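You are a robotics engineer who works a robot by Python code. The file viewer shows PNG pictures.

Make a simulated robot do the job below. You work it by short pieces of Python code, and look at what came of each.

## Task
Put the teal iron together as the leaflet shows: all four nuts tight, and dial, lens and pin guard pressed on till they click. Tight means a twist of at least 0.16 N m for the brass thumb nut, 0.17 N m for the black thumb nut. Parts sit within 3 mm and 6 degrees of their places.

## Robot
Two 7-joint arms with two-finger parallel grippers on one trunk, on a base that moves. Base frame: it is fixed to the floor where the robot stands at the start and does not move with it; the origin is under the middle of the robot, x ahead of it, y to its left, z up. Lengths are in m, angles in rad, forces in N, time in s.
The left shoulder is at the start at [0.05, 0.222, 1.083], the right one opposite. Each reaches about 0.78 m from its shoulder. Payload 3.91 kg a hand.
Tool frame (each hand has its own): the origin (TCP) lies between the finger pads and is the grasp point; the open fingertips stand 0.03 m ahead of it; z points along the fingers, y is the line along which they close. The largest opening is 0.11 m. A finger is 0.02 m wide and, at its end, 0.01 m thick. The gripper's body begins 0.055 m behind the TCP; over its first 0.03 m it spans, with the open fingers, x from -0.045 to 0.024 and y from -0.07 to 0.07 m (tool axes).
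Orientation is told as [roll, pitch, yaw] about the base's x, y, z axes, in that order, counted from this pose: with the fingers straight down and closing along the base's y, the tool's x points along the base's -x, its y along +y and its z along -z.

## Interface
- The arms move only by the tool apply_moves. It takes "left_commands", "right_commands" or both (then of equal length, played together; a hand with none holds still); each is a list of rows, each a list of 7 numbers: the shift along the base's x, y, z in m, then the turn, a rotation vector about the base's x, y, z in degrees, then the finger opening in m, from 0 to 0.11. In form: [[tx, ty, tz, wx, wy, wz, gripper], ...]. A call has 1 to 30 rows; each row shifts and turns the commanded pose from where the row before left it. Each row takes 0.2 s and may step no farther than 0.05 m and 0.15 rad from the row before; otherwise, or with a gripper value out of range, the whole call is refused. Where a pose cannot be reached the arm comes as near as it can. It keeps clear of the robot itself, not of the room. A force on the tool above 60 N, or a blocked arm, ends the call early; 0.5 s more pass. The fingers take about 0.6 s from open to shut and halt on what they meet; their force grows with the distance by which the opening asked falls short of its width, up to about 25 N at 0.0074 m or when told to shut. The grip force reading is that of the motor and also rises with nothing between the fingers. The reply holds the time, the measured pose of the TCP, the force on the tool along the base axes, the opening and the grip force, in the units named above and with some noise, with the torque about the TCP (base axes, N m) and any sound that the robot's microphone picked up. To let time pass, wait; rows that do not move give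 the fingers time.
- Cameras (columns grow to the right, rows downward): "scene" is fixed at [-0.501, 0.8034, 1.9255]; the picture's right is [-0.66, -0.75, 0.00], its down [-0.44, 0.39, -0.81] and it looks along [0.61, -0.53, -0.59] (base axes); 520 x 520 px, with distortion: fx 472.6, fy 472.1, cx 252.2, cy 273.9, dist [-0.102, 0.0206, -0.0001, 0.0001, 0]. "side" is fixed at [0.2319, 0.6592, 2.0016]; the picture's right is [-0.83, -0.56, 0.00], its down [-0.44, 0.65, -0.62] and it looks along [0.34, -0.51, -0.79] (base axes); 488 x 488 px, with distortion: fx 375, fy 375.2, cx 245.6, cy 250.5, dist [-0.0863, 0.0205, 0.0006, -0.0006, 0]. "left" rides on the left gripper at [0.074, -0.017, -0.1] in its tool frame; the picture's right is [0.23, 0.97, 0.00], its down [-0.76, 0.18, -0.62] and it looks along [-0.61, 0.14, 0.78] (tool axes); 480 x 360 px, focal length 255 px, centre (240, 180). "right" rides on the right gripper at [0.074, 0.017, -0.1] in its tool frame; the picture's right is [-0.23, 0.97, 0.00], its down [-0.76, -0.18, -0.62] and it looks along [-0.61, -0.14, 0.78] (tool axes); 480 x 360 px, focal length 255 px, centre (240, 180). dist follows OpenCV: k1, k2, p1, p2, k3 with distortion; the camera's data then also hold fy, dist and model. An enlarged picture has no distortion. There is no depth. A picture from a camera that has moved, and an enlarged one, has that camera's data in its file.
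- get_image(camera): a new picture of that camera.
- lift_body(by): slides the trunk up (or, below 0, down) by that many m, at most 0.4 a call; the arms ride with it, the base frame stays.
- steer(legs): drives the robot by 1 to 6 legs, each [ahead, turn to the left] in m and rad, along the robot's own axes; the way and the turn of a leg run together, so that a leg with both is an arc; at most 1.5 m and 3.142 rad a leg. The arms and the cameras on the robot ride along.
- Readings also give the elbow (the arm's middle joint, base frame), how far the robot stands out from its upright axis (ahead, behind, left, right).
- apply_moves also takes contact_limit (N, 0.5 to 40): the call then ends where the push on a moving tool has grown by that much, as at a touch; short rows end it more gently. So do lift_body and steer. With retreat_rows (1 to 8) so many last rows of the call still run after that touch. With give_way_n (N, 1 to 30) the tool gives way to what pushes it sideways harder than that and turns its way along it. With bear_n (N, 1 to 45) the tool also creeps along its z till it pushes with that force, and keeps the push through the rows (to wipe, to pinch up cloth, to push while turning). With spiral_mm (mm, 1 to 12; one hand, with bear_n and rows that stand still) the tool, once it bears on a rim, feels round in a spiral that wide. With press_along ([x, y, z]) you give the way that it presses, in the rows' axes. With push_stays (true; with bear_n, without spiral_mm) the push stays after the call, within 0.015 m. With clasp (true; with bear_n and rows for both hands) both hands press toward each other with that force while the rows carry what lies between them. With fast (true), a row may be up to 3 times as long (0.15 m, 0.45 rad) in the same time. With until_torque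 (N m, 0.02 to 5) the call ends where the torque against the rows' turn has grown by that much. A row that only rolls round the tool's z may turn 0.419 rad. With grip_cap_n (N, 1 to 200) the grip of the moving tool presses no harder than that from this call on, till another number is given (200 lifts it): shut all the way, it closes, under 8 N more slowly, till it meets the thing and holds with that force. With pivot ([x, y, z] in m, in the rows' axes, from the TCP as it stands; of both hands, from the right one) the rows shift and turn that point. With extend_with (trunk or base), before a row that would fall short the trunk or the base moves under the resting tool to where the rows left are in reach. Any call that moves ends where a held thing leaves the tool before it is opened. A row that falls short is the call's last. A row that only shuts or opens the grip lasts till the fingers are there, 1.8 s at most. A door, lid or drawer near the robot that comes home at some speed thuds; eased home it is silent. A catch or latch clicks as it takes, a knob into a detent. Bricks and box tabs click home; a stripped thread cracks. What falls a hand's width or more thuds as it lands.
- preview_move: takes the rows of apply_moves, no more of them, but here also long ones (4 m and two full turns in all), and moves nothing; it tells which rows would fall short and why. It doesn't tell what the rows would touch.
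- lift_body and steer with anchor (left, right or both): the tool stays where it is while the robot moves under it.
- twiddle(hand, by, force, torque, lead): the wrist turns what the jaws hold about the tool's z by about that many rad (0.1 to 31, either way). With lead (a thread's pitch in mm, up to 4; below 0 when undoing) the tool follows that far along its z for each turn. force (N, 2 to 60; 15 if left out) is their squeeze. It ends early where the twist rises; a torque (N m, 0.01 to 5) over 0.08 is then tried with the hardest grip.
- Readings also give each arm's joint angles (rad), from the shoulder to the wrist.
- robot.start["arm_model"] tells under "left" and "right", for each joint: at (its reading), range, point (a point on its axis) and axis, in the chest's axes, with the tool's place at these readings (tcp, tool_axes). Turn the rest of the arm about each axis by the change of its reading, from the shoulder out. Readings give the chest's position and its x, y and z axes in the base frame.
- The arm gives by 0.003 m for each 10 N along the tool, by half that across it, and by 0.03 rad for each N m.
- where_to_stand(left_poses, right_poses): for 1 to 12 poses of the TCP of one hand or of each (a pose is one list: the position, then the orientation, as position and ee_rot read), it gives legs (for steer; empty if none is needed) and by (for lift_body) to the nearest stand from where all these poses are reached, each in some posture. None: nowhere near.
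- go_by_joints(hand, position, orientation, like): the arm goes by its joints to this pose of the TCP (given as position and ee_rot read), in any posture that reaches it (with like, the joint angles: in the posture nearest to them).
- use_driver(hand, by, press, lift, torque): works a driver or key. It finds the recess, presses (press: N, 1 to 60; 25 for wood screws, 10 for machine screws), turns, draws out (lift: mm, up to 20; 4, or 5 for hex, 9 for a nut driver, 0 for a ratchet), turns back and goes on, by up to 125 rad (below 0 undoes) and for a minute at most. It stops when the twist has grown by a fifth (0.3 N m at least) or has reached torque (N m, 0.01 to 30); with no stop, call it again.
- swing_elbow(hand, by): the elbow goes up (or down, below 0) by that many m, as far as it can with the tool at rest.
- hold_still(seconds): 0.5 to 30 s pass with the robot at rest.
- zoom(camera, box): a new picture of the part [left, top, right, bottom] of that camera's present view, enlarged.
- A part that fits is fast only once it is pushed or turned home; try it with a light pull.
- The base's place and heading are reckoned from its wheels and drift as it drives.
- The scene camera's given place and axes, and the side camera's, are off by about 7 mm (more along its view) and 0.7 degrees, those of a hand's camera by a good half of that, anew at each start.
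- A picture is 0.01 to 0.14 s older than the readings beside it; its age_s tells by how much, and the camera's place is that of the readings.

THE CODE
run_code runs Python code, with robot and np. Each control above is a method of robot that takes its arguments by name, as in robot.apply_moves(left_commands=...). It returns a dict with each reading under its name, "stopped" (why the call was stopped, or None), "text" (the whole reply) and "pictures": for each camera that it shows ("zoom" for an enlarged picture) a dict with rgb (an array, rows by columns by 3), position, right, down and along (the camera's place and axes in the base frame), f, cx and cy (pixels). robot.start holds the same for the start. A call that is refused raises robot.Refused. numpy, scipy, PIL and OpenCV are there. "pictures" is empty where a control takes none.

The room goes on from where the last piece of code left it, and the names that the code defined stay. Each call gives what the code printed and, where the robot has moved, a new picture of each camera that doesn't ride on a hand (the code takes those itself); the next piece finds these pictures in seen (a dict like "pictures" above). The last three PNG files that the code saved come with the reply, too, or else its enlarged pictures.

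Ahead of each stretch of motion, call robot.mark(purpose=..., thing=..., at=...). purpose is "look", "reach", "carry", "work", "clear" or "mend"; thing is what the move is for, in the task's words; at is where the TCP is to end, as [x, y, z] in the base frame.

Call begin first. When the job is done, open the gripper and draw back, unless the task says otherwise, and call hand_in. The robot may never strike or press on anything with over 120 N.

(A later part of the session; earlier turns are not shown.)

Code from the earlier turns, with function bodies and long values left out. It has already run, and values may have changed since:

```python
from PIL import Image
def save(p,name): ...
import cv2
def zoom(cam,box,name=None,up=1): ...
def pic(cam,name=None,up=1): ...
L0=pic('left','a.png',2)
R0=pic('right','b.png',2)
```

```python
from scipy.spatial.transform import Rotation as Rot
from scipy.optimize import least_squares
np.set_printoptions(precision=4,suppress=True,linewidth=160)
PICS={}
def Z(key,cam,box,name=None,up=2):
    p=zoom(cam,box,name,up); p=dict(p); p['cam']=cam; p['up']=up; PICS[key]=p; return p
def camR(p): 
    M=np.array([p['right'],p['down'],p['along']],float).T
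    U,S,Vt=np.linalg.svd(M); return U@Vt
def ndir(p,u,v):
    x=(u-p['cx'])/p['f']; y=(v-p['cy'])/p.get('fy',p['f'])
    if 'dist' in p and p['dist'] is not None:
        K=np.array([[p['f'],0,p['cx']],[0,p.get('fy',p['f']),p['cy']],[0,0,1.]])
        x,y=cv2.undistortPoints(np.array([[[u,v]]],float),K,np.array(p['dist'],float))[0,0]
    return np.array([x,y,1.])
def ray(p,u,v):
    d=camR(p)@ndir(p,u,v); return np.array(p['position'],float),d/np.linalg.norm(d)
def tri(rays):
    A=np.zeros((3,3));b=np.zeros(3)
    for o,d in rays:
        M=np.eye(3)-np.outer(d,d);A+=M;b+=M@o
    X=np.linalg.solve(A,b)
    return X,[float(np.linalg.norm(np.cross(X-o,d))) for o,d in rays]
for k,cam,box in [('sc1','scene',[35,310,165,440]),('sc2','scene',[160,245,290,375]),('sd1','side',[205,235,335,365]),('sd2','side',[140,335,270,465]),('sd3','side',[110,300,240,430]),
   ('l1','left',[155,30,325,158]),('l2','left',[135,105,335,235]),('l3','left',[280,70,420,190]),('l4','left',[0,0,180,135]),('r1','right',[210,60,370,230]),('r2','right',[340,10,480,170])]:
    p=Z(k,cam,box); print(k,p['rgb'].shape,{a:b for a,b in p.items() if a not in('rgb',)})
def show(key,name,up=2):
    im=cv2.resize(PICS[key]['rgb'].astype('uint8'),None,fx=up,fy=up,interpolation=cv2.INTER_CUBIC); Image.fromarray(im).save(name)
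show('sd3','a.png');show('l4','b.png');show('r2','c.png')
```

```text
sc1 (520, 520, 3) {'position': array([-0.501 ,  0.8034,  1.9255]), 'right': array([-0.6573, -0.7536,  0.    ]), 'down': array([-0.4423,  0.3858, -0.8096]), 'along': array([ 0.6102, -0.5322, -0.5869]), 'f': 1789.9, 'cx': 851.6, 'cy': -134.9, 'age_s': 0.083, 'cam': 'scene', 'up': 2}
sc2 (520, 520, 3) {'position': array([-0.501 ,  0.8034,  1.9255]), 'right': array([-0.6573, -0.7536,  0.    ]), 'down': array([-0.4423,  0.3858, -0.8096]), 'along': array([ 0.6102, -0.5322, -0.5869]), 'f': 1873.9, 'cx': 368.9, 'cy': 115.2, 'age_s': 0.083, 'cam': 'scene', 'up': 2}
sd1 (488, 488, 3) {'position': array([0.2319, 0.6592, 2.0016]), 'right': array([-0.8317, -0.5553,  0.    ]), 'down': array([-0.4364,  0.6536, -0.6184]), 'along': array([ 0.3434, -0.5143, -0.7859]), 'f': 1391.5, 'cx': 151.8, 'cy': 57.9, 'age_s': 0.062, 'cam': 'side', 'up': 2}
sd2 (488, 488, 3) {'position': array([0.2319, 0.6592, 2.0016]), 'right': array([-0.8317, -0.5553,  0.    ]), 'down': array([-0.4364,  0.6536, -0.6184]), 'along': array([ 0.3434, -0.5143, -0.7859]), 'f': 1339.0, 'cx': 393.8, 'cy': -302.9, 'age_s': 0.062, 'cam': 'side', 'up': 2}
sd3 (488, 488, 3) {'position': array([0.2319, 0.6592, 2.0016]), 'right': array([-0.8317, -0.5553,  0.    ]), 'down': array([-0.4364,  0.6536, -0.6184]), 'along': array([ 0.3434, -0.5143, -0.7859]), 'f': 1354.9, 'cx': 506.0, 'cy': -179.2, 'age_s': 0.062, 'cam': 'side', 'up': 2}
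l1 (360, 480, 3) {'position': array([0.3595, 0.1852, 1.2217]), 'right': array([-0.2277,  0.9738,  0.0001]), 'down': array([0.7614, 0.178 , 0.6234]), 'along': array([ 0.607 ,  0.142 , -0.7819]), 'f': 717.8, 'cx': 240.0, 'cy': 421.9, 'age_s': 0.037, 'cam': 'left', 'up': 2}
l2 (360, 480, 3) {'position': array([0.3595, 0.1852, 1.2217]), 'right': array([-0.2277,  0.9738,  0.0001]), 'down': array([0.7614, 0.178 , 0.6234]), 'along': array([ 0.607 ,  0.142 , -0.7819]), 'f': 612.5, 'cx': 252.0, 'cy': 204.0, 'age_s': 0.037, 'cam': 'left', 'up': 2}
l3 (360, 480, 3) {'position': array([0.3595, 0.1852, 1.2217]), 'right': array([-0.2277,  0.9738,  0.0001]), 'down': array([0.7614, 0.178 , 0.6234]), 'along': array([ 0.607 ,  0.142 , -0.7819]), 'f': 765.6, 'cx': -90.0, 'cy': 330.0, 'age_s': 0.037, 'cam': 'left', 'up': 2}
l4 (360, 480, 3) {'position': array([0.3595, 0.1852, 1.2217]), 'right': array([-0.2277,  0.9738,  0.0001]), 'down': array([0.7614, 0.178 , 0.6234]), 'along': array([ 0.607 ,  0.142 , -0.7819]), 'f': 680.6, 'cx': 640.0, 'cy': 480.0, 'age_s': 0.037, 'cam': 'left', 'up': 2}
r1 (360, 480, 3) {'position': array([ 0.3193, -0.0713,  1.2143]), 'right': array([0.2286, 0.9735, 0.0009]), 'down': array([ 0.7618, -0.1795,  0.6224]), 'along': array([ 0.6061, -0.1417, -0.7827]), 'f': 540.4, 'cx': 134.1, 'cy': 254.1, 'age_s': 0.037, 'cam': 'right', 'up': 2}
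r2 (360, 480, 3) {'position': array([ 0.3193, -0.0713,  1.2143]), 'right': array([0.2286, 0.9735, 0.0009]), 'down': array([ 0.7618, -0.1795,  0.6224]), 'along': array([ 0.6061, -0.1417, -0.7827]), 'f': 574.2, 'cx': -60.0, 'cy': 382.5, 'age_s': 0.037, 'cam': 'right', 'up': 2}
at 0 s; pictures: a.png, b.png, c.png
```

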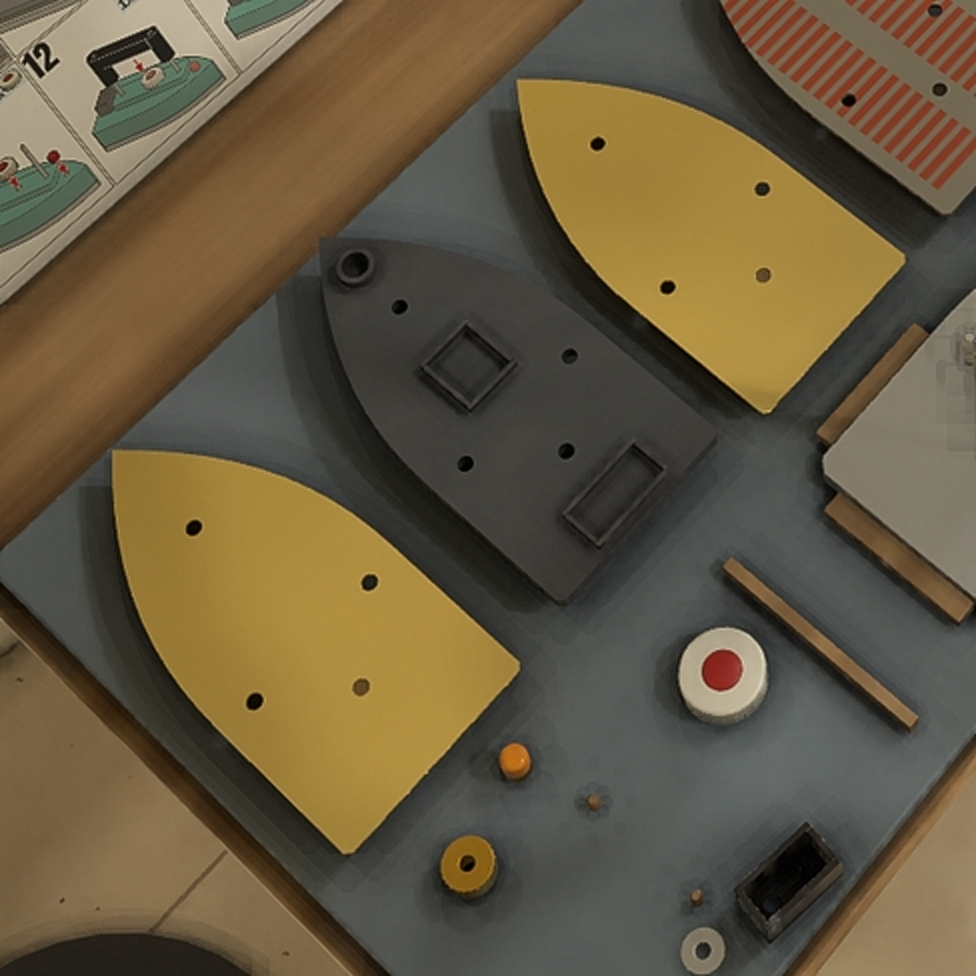

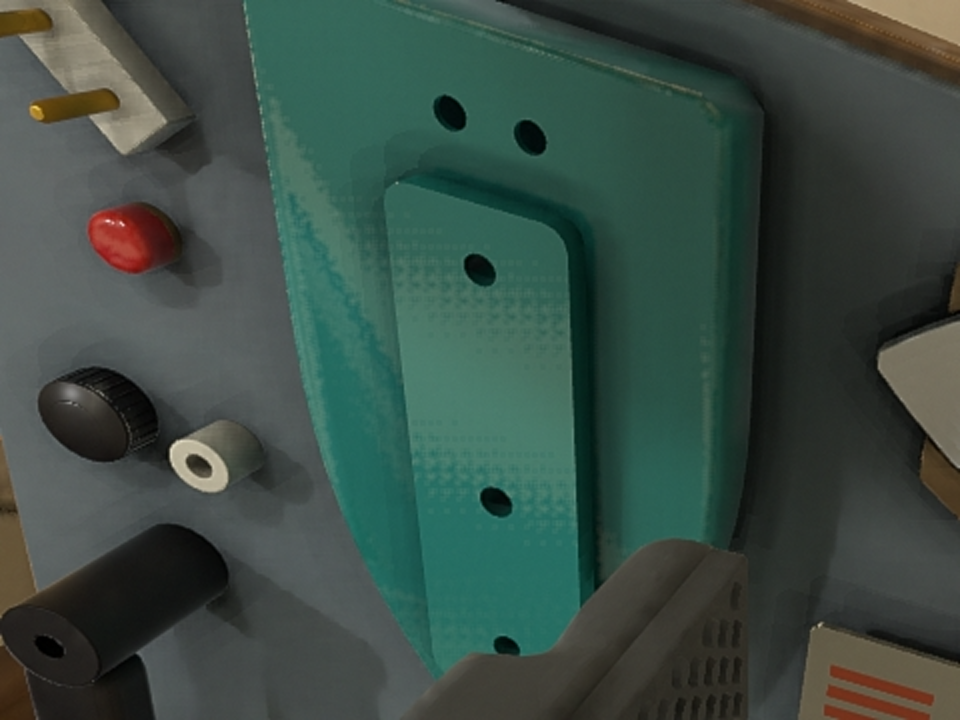

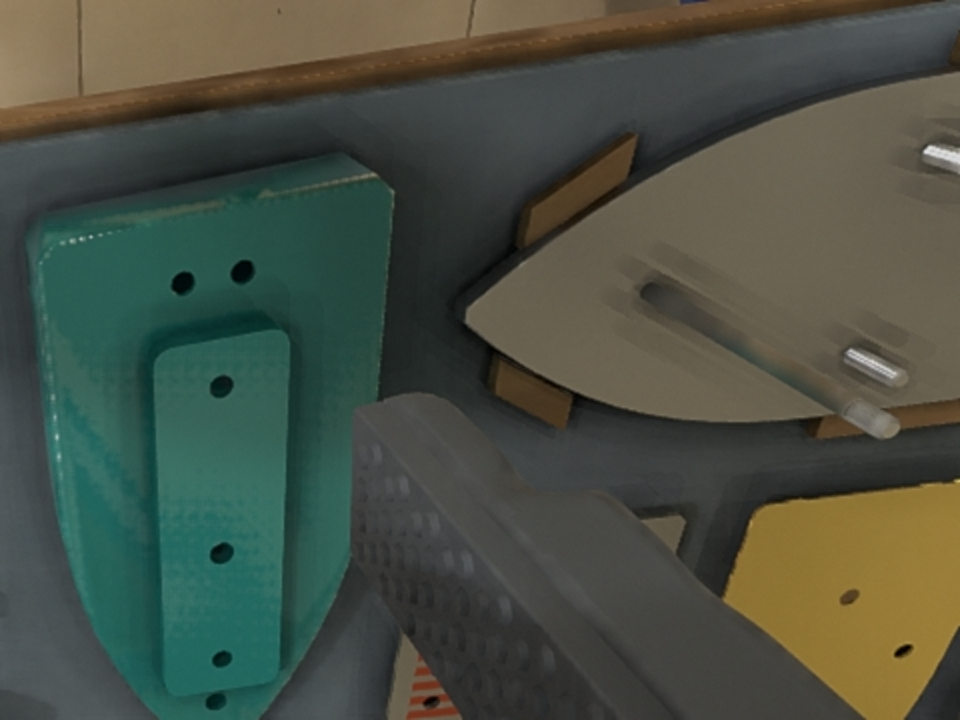

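```python
OBS=[]
def add(key,d):
    up=PICS[key]['up']
    for n,(u,v) in d.items():
        global OBS
        OBS=[o for o in OBS if not(o[0]==key and o[1]==n)]
        OBS.append((key,n,u/up,v/up))
add('sd3',dict(mA_F=(598,144),mA_SR=(762,189),mA_SL=(667,287),mA_R=(763,275),pl_F=(399,307),pl_SR=(570,356),pl_SL=(465,464),pl_R=(566,451),pl_L=(354,265),
  mB_F=(194,527),mB_SR=(369,582),mB_SL=(255,701),mB_R=(361,687),he_SR=(935,10),he_SL=(849,100),he_R=(940,90),dial=(721,669),nut1=(467,863),w1=(703,950)))
add('sc1',dict(mB_F=(257,244),mB_SR=(393,317),mB_SL=(240,381),mB_R=(341,392),pl_F=(531,116),pl_SR=(668,183),pl_SL=(527,242),pl_R=(625,252),pl_L=(505,73),mA_F=(785,38),mA_SL=(791,157),dial=(684,454),nut1=(368,549),w1=(554,674)))
add('l2',dict(he_F=(152,451),he_SR=(102,290),he_SL=(263,334),he_R=(197,251),mA_F=(427,519),mA_SR=(407,373),mA_SL=(552,413),mA_R=(504,338),pl_F=(659,599),pl_SR=(662,468),pl_SL=(795,504),pl_R=(760,437),mB_F=(891,641),mB_SR=(916,520)))
add('l3',dict(dial=(378,420),nut1=(647,592),w1=(733,296),pl_R=(140,695)))
add('sd1',dict(he_F=(61,452),he_SR=(224,494),he_SL=(136,586),he_R=(229,575),mA_SR=(47,678),mA_R=(48,766),cv_L=(390,374),w2=(178,286),sp1=(186,187),nut2=(315,89),h_far=(363,81),th_top=(214,311),pinA=(746,369),pinB=(783,367)))
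add('sc2',dict(cv_F=(417,446),cv_D=(478,497),cv_R=(562,568),cv_P1=(589,633),cv_P2=(623,616),h_far=(468,186),h_near=(591,293),sp1=(269,269),sp2=(613,431),w2=(226,357),th_top=(231,351),pinA=(753,493),pinB=(794,499),he_SR=(175,511)))
add('r1',dict(cv_P2=(553,54),cv_P1=(609,43),cv_R=(589,152),cv_D=(590,309),cv_F=(590,408),cv_L=(584,449),sp2=(343,372),h_near=(312,525),w2=(571,608),th_top=(635,597),pinB=(249,155),pinA=(289,186),he_SR=(787,449),he_F=(828,568)))
add('l4',dict(cv_P2=(450,112),cv_P1=(530,137),cv_R=(480,270),cv_D=(496,501),cv_F=(506,646),sp2=(199,465),h_near=(49,645),pinA=(37,112)))
add('r2',dict(mA_R=(849,597),mA_SR=(903,651),stF=(888,427),stSfar=(899,378)))
add('l1',dict(stF=(208,460),stR=(662,603),stSnear=(571,296),stSfar=(491,506)))
CAMS=['scene','side','left','right']
CAL={c:np.zeros(6) for c in CAMS}
def cpose(p,cal=None):
    c=(cal or CAL)[p['cam']]; R=camR(p)
    return np.array(p['position'],float)+R@c[:3], R@Rot.from_rotvec(c[3:6]).as_matrix()
def proj(p,X,cal=None):
    o,R=cpose(p,cal); q=(np.atleast_2d(X)-o)@R
    x=q[:,0]/q[:,2];y=q[:,1]/q[:,2]
    if p.get('dist') is not None:
        k1,k2,p1,p2,k3=p['dist'];r2=x*x+y*y;g=1+k1*r2+k2*r2*r2
        x,y=x*g+2*p1*x*y+p2*(r2+2*x*x),y*g+p1*(r2+2*y*y)+2*p2*x*y
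    return np.stack([p['cx']+p['f']*x,p['cy']+p.get('fy',p['f'])*y],1)
def ray(p,u,v):
    o,R=cpose(p); d=R@ndir(p,u,v); return o,d/np.linalg.norm(d)
def onz(key,u,v,z):
    p=PICS[key]; o,d=ray(p,u/p['up'],v/p['up']); return o+d*(z-o[2])/d[2]
def tri2(*obs):
    return tri([ray(PICS[k],u/PICS[k]['up'],v/PICS[k]['up']) for k,u,v in obs])
PT={}
def bundle(verbose=True):
    names=sorted({o[1] for o in OBS if sum(q[1]==o[1] for q in OBS)>=2})
    obs=[o for o in OBS if o[1] in names]
    X0=np.array([tri([ray(PICS[o[0]],o[2],o[3]) for o in obs if o[1]==n])[0] for n in names])
    idx={n:i for i,n in enumerate(names)}
    sig={'scene':[.007]*2+[.012]+[.012]*3,'side':[.007]*2+[.012]+[.012]*3,'left':[.003]*3+[.006]*3,'right':[.003]*3+[.006]*3}
    keys=sorted({o[0] for o in obs})
    G={k:[o for o in obs if o[0]==k] for k in keys}
    def res(x):
        cal={c:x[6*i:6*i+6] for i,c in enumerate(CAMS)}; X=x[24:].reshape(-1,3); r=[]
        for k in keys:
            uv=proj(PICS[k],X[[idx[o[1]] for o in G[k]]],cal)
            r.append(((uv-np.array([o[2:] for o in G[k]]))/0.5).ravel())
        for c in CAMS: r.append(cal[c]/np.array(sig[c]))
        return np.concatenate(r)
    s=least_squares(res,np.concatenate([CAL[c] for c in CAMS]+[X0.ravel()]),loss='soft_l1',x_scale=0.001)
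    for i,c in enumerate(CAMS): CAL[c]=s.x[6*i:6*i+6]
    for n in names: PT[n]=s.x[24+3*idx[n]:27+3*idx[n]]
    if verbose:
        for c in CAMS: print(c,CAL[c])
        for n in names:
            print(n,PT[n],[(o[0],round(float(np.linalg.norm(proj(PICS[o[0]],PT[n])[0]-o[2:])),1)) for o in obs if o[1]==n])
bundle()
```

```text
scene [-0.0025 -0.0041  0.002   0.0042  0.0209 -0.0027]
side [ 0.002   0.0045  0.0034  0.0059 -0.0016  0.0037]
left [ 0.0036 -0.     -0.0017  0.0009  0.0029 -0.0042]
right [-0.0023  0.0008  0.0025 -0.0006  0.0003  0.006 ]
cv_D [0.546  0.0025 0.8362] [('sc2', 0.2), ('r1', 0.3), ('l4', 0.1)]
cv_F [0.5929 0.0002 0.8359] [('sc2', 0.4), ('r1', 0.2), ('l4', 0.3)]
cv_L [ 0.6219 -0.0013  0.8252] [('sd1', 0.1), ('r1', 0.1)]
cv_P1 [0.4515 0.0164 0.8255] [('sc2', 0.2), ('r1', 0.3), ('l4', 0.2)]
cv_P2 [ 0.4505 -0.0025  0.8253] [('sc2', 0.0), ('r1', 0.1), ('l4', 0.1)]
cv_R [0.4833 0.0055 0.8362] [('sc2', 0.4), ('r1', 0.1), ('l4', 0.1)]
dial [0.5493 0.4129 0.8034] [('sd3', 0.3), ('sc1', 0.1), ('l3', 0.4)]
h_far [ 0.7251 -0.1356  0.85  ] [('sd1', 0.1), ('sc2', 0.1)]
h_near [ 0.6143 -0.123   0.8517] [('sc2', 0.4), ('r1', 0.2), ('l4', 0.2)]
he_F [0.7401 0.118  0.8067] [('l2', 0.3), ('sd1', 0.3), ('r1', 0.2)]
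he_R [0.6298 0.1297 0.8086] [('sd3', 0.5), ('l2', 0.1), ('sd1', 0.2)]
he_SL [0.6639 0.1593 0.8084] [('sd3', 0.1), ('l2', 0.1), ('sd1', 0.2)]
he_SR [0.6581 0.0932 0.807 ] [('sd3', 0.2), ('l2', 0.6), ('sd1', 0.2), ('sc2', 0.5), ('r1', 0.2)]
mA_F [0.753  0.246  0.8062] [('sd3', 0.2), ('sc1', 0.2), ('l2', 0.3)]
mA_R [0.6443 0.2565 0.8059] [('sd3', 0.3), ('l2', 0.5), ('sd1', 0.2), ('r2', 0.6)]
mA_SL [0.6782 0.2866 0.8058] [('sd3', 0.1), ('sc1', 0.2), ('l2', 0.2)]
mA_SR [0.6498 0.2416 0.862 ] [('sd3', 0.8), ('l2', 38.3), ('sd1', 0.8), ('r2', 20.9)]
mB_F [0.7826 0.4939 0.8062] [('sd3', 0.1), ('sc1', 0.1), ('l2', 0.1)]
mB_R [0.673  0.5052 0.8068] [('sd3', 0.2), ('sc1', 0.2)]
mB_SL [0.7068 0.5347 0.8071] [('sd3', 0.0), ('sc1', 0.0)]
mB_SR [0.7008 0.4691 0.8062] [('sd3', 0.2), ('sc1', 0.2), ('l2', 0.2)]
nut1 [0.5902 0.5336 0.8005] [('sd3', 0.1), ('sc1', 0.1), ('l3', 0.1)]
pinA [ 0.4738 -0.101   0.8276] [('sd1', 0.4), ('sc2', 0.3), ('r1', 0.1), ('l4', 0.3)]
pinB [ 0.4595 -0.1127  0.8264] [('sd1', 0.0), ('sc2', 0.4), ('r1', 0.3)]
pl_F [0.7737 0.3657 0.8127] [('sd3', 0.2), ('sc1', 0.2), ('l2', 0.1)]
pl_L [0.8035 0.3626 0.8174] [('sd3', 0.2), ('sc1', 0.2)]
pl_R [0.6644 0.3765 0.8128] [('sd3', 0.2), ('sc1', 0.0), ('l2', 0.4), ('l3', 0.1)]
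pl_SL [0.6982 0.4063 0.8132] [('sd3', 0.3), ('sc1', 0.3), ('l2', 0.1)]
pl_SR [0.6916 0.3405 0.8131] [('sd3', 0.0), ('sc1', 0.1), ('l2', 0.1)]
sp1 [ 0.7835 -0.0524  0.806 ] [('sd1', 0.1), ('sc2', 0.0)]
sp2 [ 0.5696 -0.098   0.8068] [('sc2', 0.3), ('r1', 0.1), ('l4', 0.1)]
stF [0.5005 0.1602 0.9191] [('r2', 0.2), ('l1', 0.2)]
stSfar [0.5409 0.2356 0.8226] [('r2', 0.2), ('l1', 0.2)]
th_top [0.716  0.0175 0.8279] [('sd1', 0.1), ('sc2', 0.4), ('r1', 0.3)]
w1 [0.4903 0.5047 0.7911] [('sd3', 0.4), ('sc1', 0.2), ('l3', 0.1)]
w2 [ 0.7579 -0.007   0.7876] [('sd1', 0.3), ('sc2', 0.8), ('r1', 0.5)]
at 0 s; pictures: none, as the robot has not moved
```

```python
OBS=[o for o in OBS if not(o[0]=='r2' and o[1]=='mA_SR')]
add('r2',dict(mA_SL=(903,651)))
add('sd2',dict(stR=(755,88)))
bundle(False)
for n in ['mA_SR','mA_SL','stR','stF','stSfar']: print(n,PT[n])
def ortho(key,z,xr,yr,res=0.00025,name=None,grid=0.01,marks=None):
    p=PICS[key]
    xs=np.arange(xr[1],xr[0],-res); ys=np.arange(yr[1],yr[0],-res)
    Y,X=np.meshgrid(ys,xs); P=np.stack([X.ravel(),Y.ravel(),np.full(X.size,z)],1)
    uv=proj(p,P)-0.5
    im=cv2.remap(p['rgb'].astype('uint8'),uv[:,0].reshape(X.shape).astype('float32'),uv[:,1].reshape(X.shape).astype('float32'),cv2.INTER_CUBIC)
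    if grid:
        ov=im.copy()
        for g in np.arange(np.ceil(xr[0]/grid),xr[1]/grid):
            r=int(round((xr[1]-g*grid)/res)); cv2.line(ov,(0,r),(im.shape[1],r),(0,255,255),1)
        for g in np.arange(np.ceil(yr[0]/grid),yr[1]/grid):
            c=int(round((yr[1]-g*grid)/res)); cv2.line(ov,(c,0),(c,im.shape[0]),(0,255,255),1)
        im=cv2.addWeighted(im,0.75,ov,0.25,0)
        for g in np.arange(np.ceil(xr[0]/grid),xr[1]/grid):
            r=int(round((xr[1]-g*grid)/res)); cv2.putText(im,'%d'%round(g*grid*1000),(2,r-2),0,0.4,(255,255,255),1)
        for g in np.arange(np.ceil(yr[0]/grid),yr[1]/grid):
            c=int(round((yr[1]-g*grid)/res)); cv2.putText(im,'%d'%round(g*grid*1000),(c+2,12),0,0.4,(255,255,255),1)
    if marks is not None:
        for m in marks: cv2.drawMarker(im,(int(round((yr[1]-m[1])/res)),int(round((xr[1]-m[0])/res))),(255,0,255),cv2.MARKER_CROSS,12,1)
    if name: Image.fromarray(im).save(name)
    return im
ortho('sd3',0.8065,(0.57,0.86),(0.18,0.58),0.0004,'a.png',0.02)
ortho('l1',0.797,(0.42,0.60),(0.08,0.37),0.0003,'b.png',0.02)
Z('r0','right',[180,10,400,200])
ortho('r0',0.825,(0.40,0.68),(-0.15,0.1),0.0003,'c.png',0.02)
```

```text
mA_SR [0.6713 0.2209 0.8063]
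mA_SL [0.6783 0.2865 0.806 ]
stR [0.5104 0.2694 0.9203]
stF [0.5    0.1603 0.9199]
stSfar [0.5402 0.2353 0.8236]
at 0 s; pictures: a.png, b.png, c.png
```

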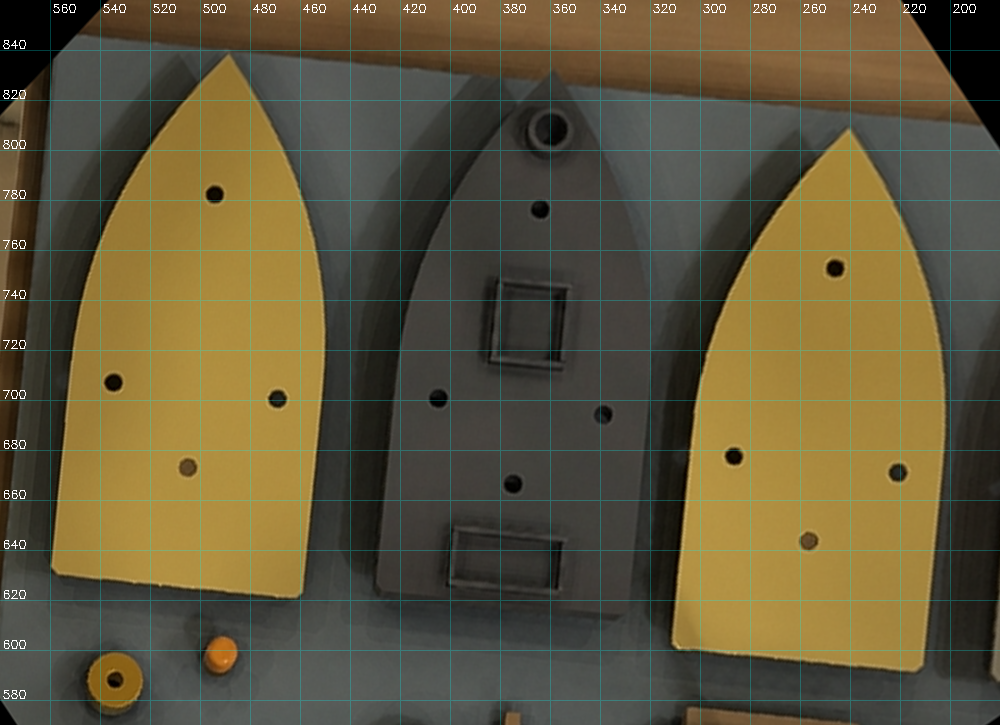

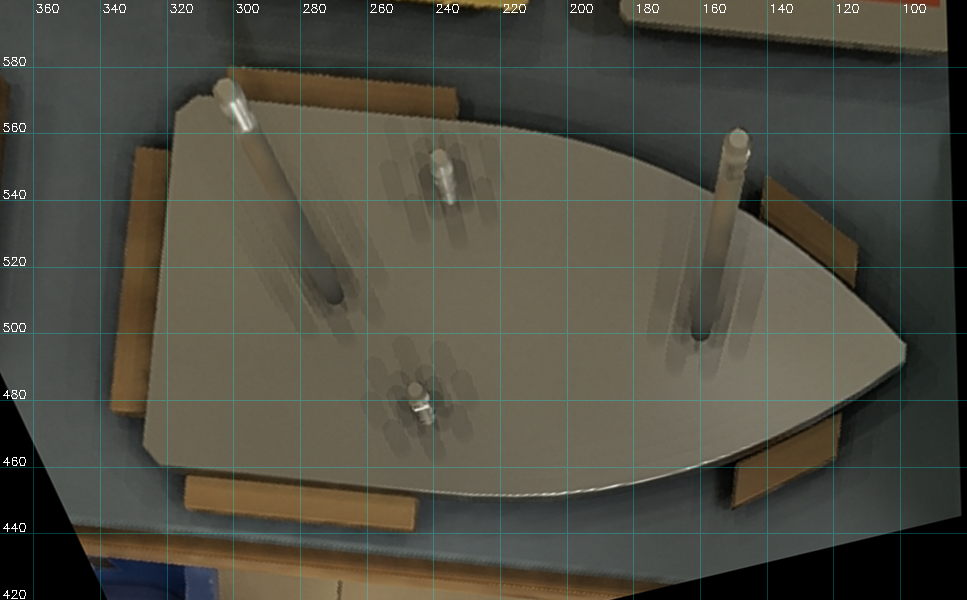

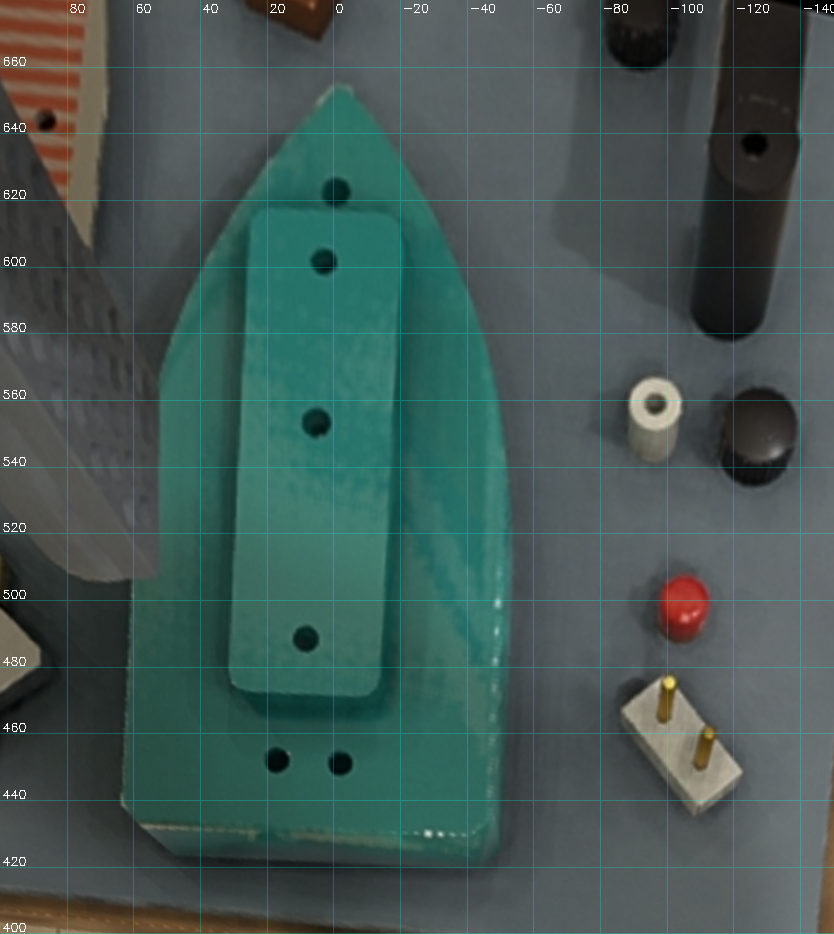

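```python
Z('g1','side',[310,180,400,270],'a.png')
Z('g2','scene',[160,205,250,295],'b.png')
Z('fl','side',[150,250,488,488],'c.png')
```

```text
at 0 s; pictures: a.png, b.png, c.png
```

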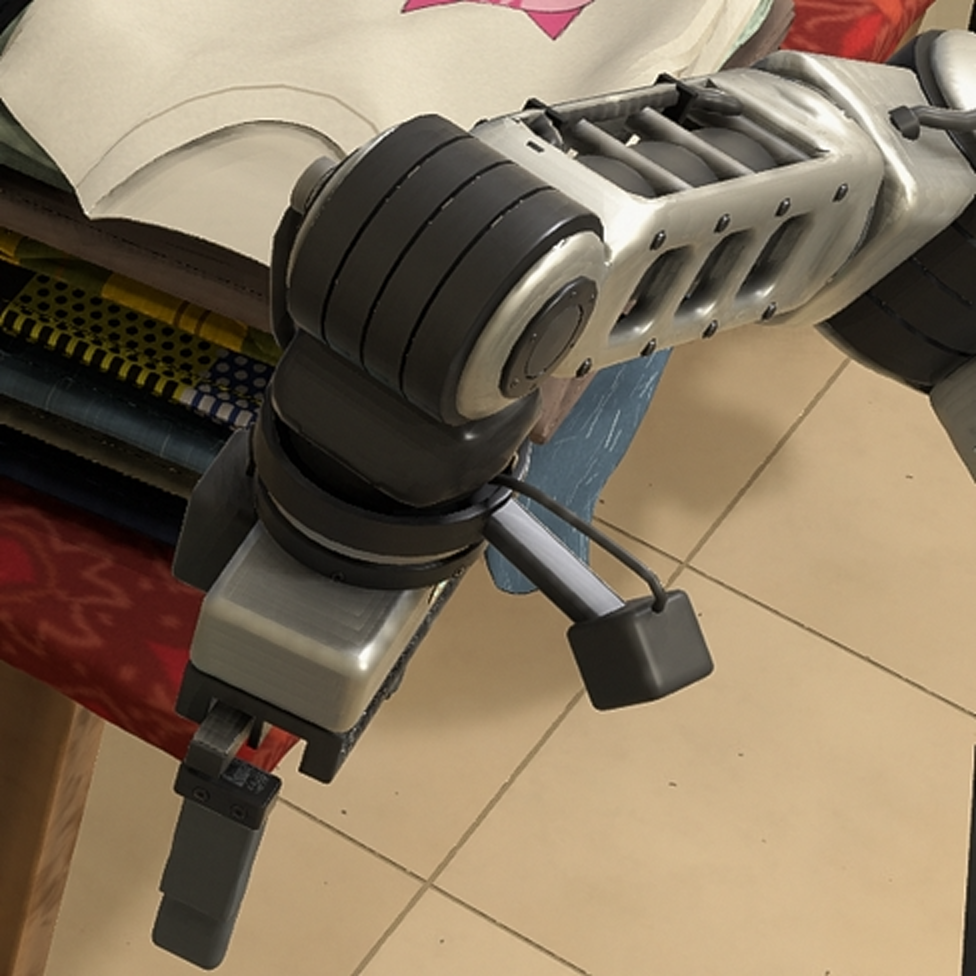

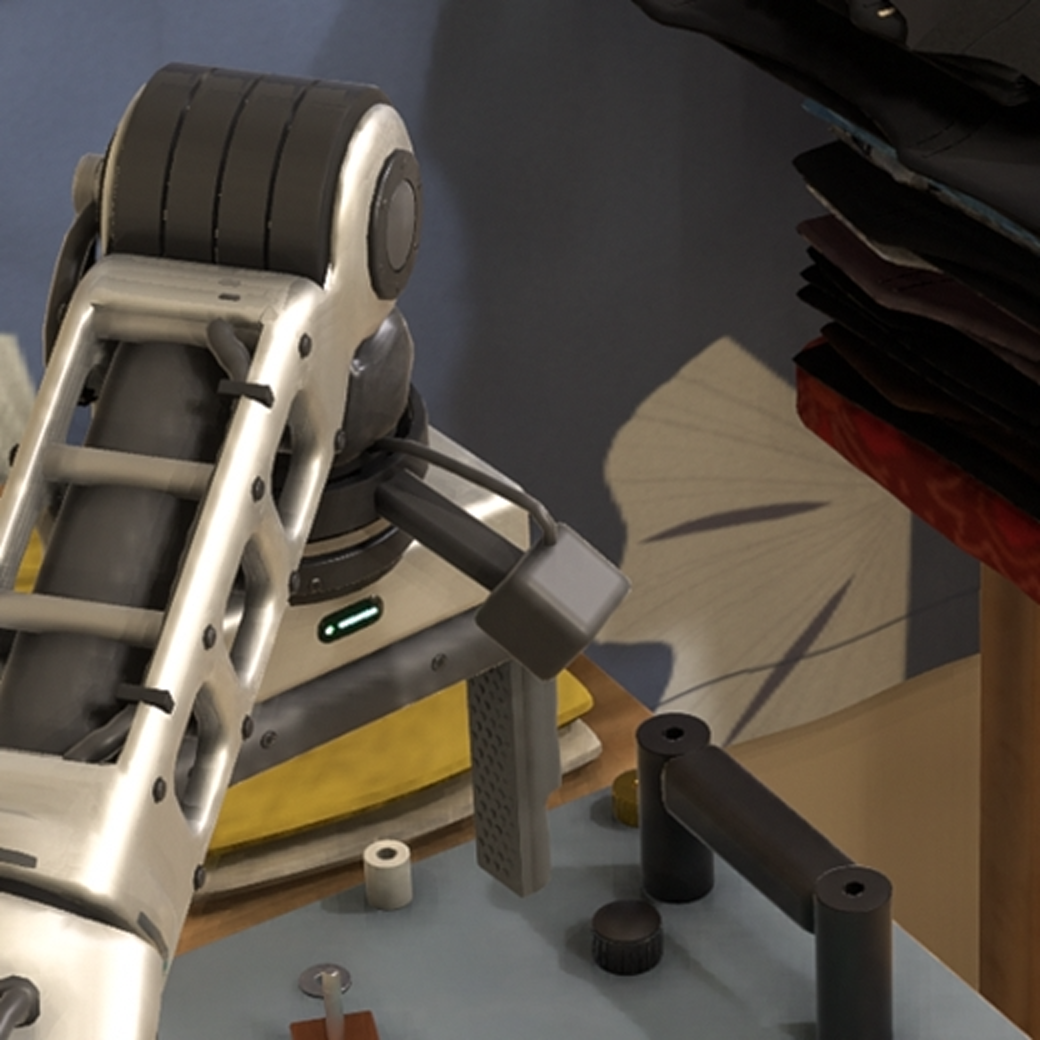

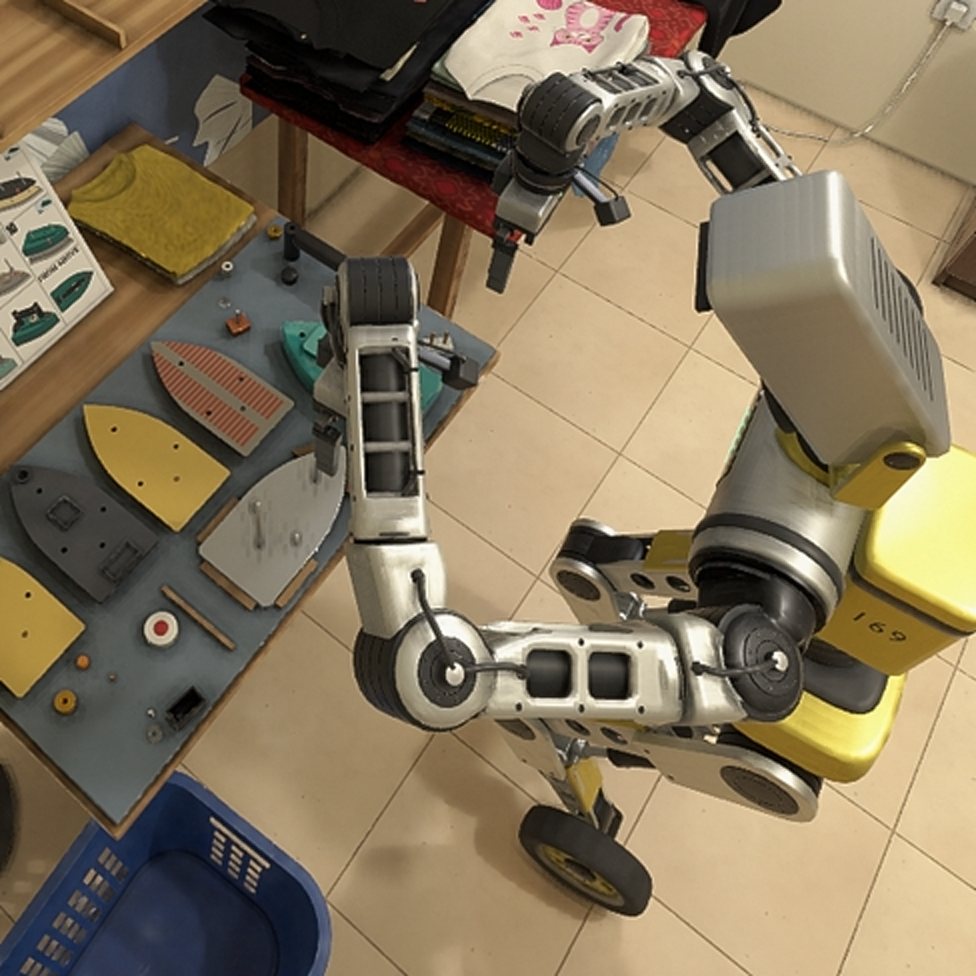

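```python
Z('fl2','scene',[0,260,420,520],'a.png')
Z('sh1','scene',[0,100,260,360],'b.png')
Z('sh2','side',[0,100,260,360],'c.png')
```

```text
at 0 s; pictures: a.png, b.png, c.png
```

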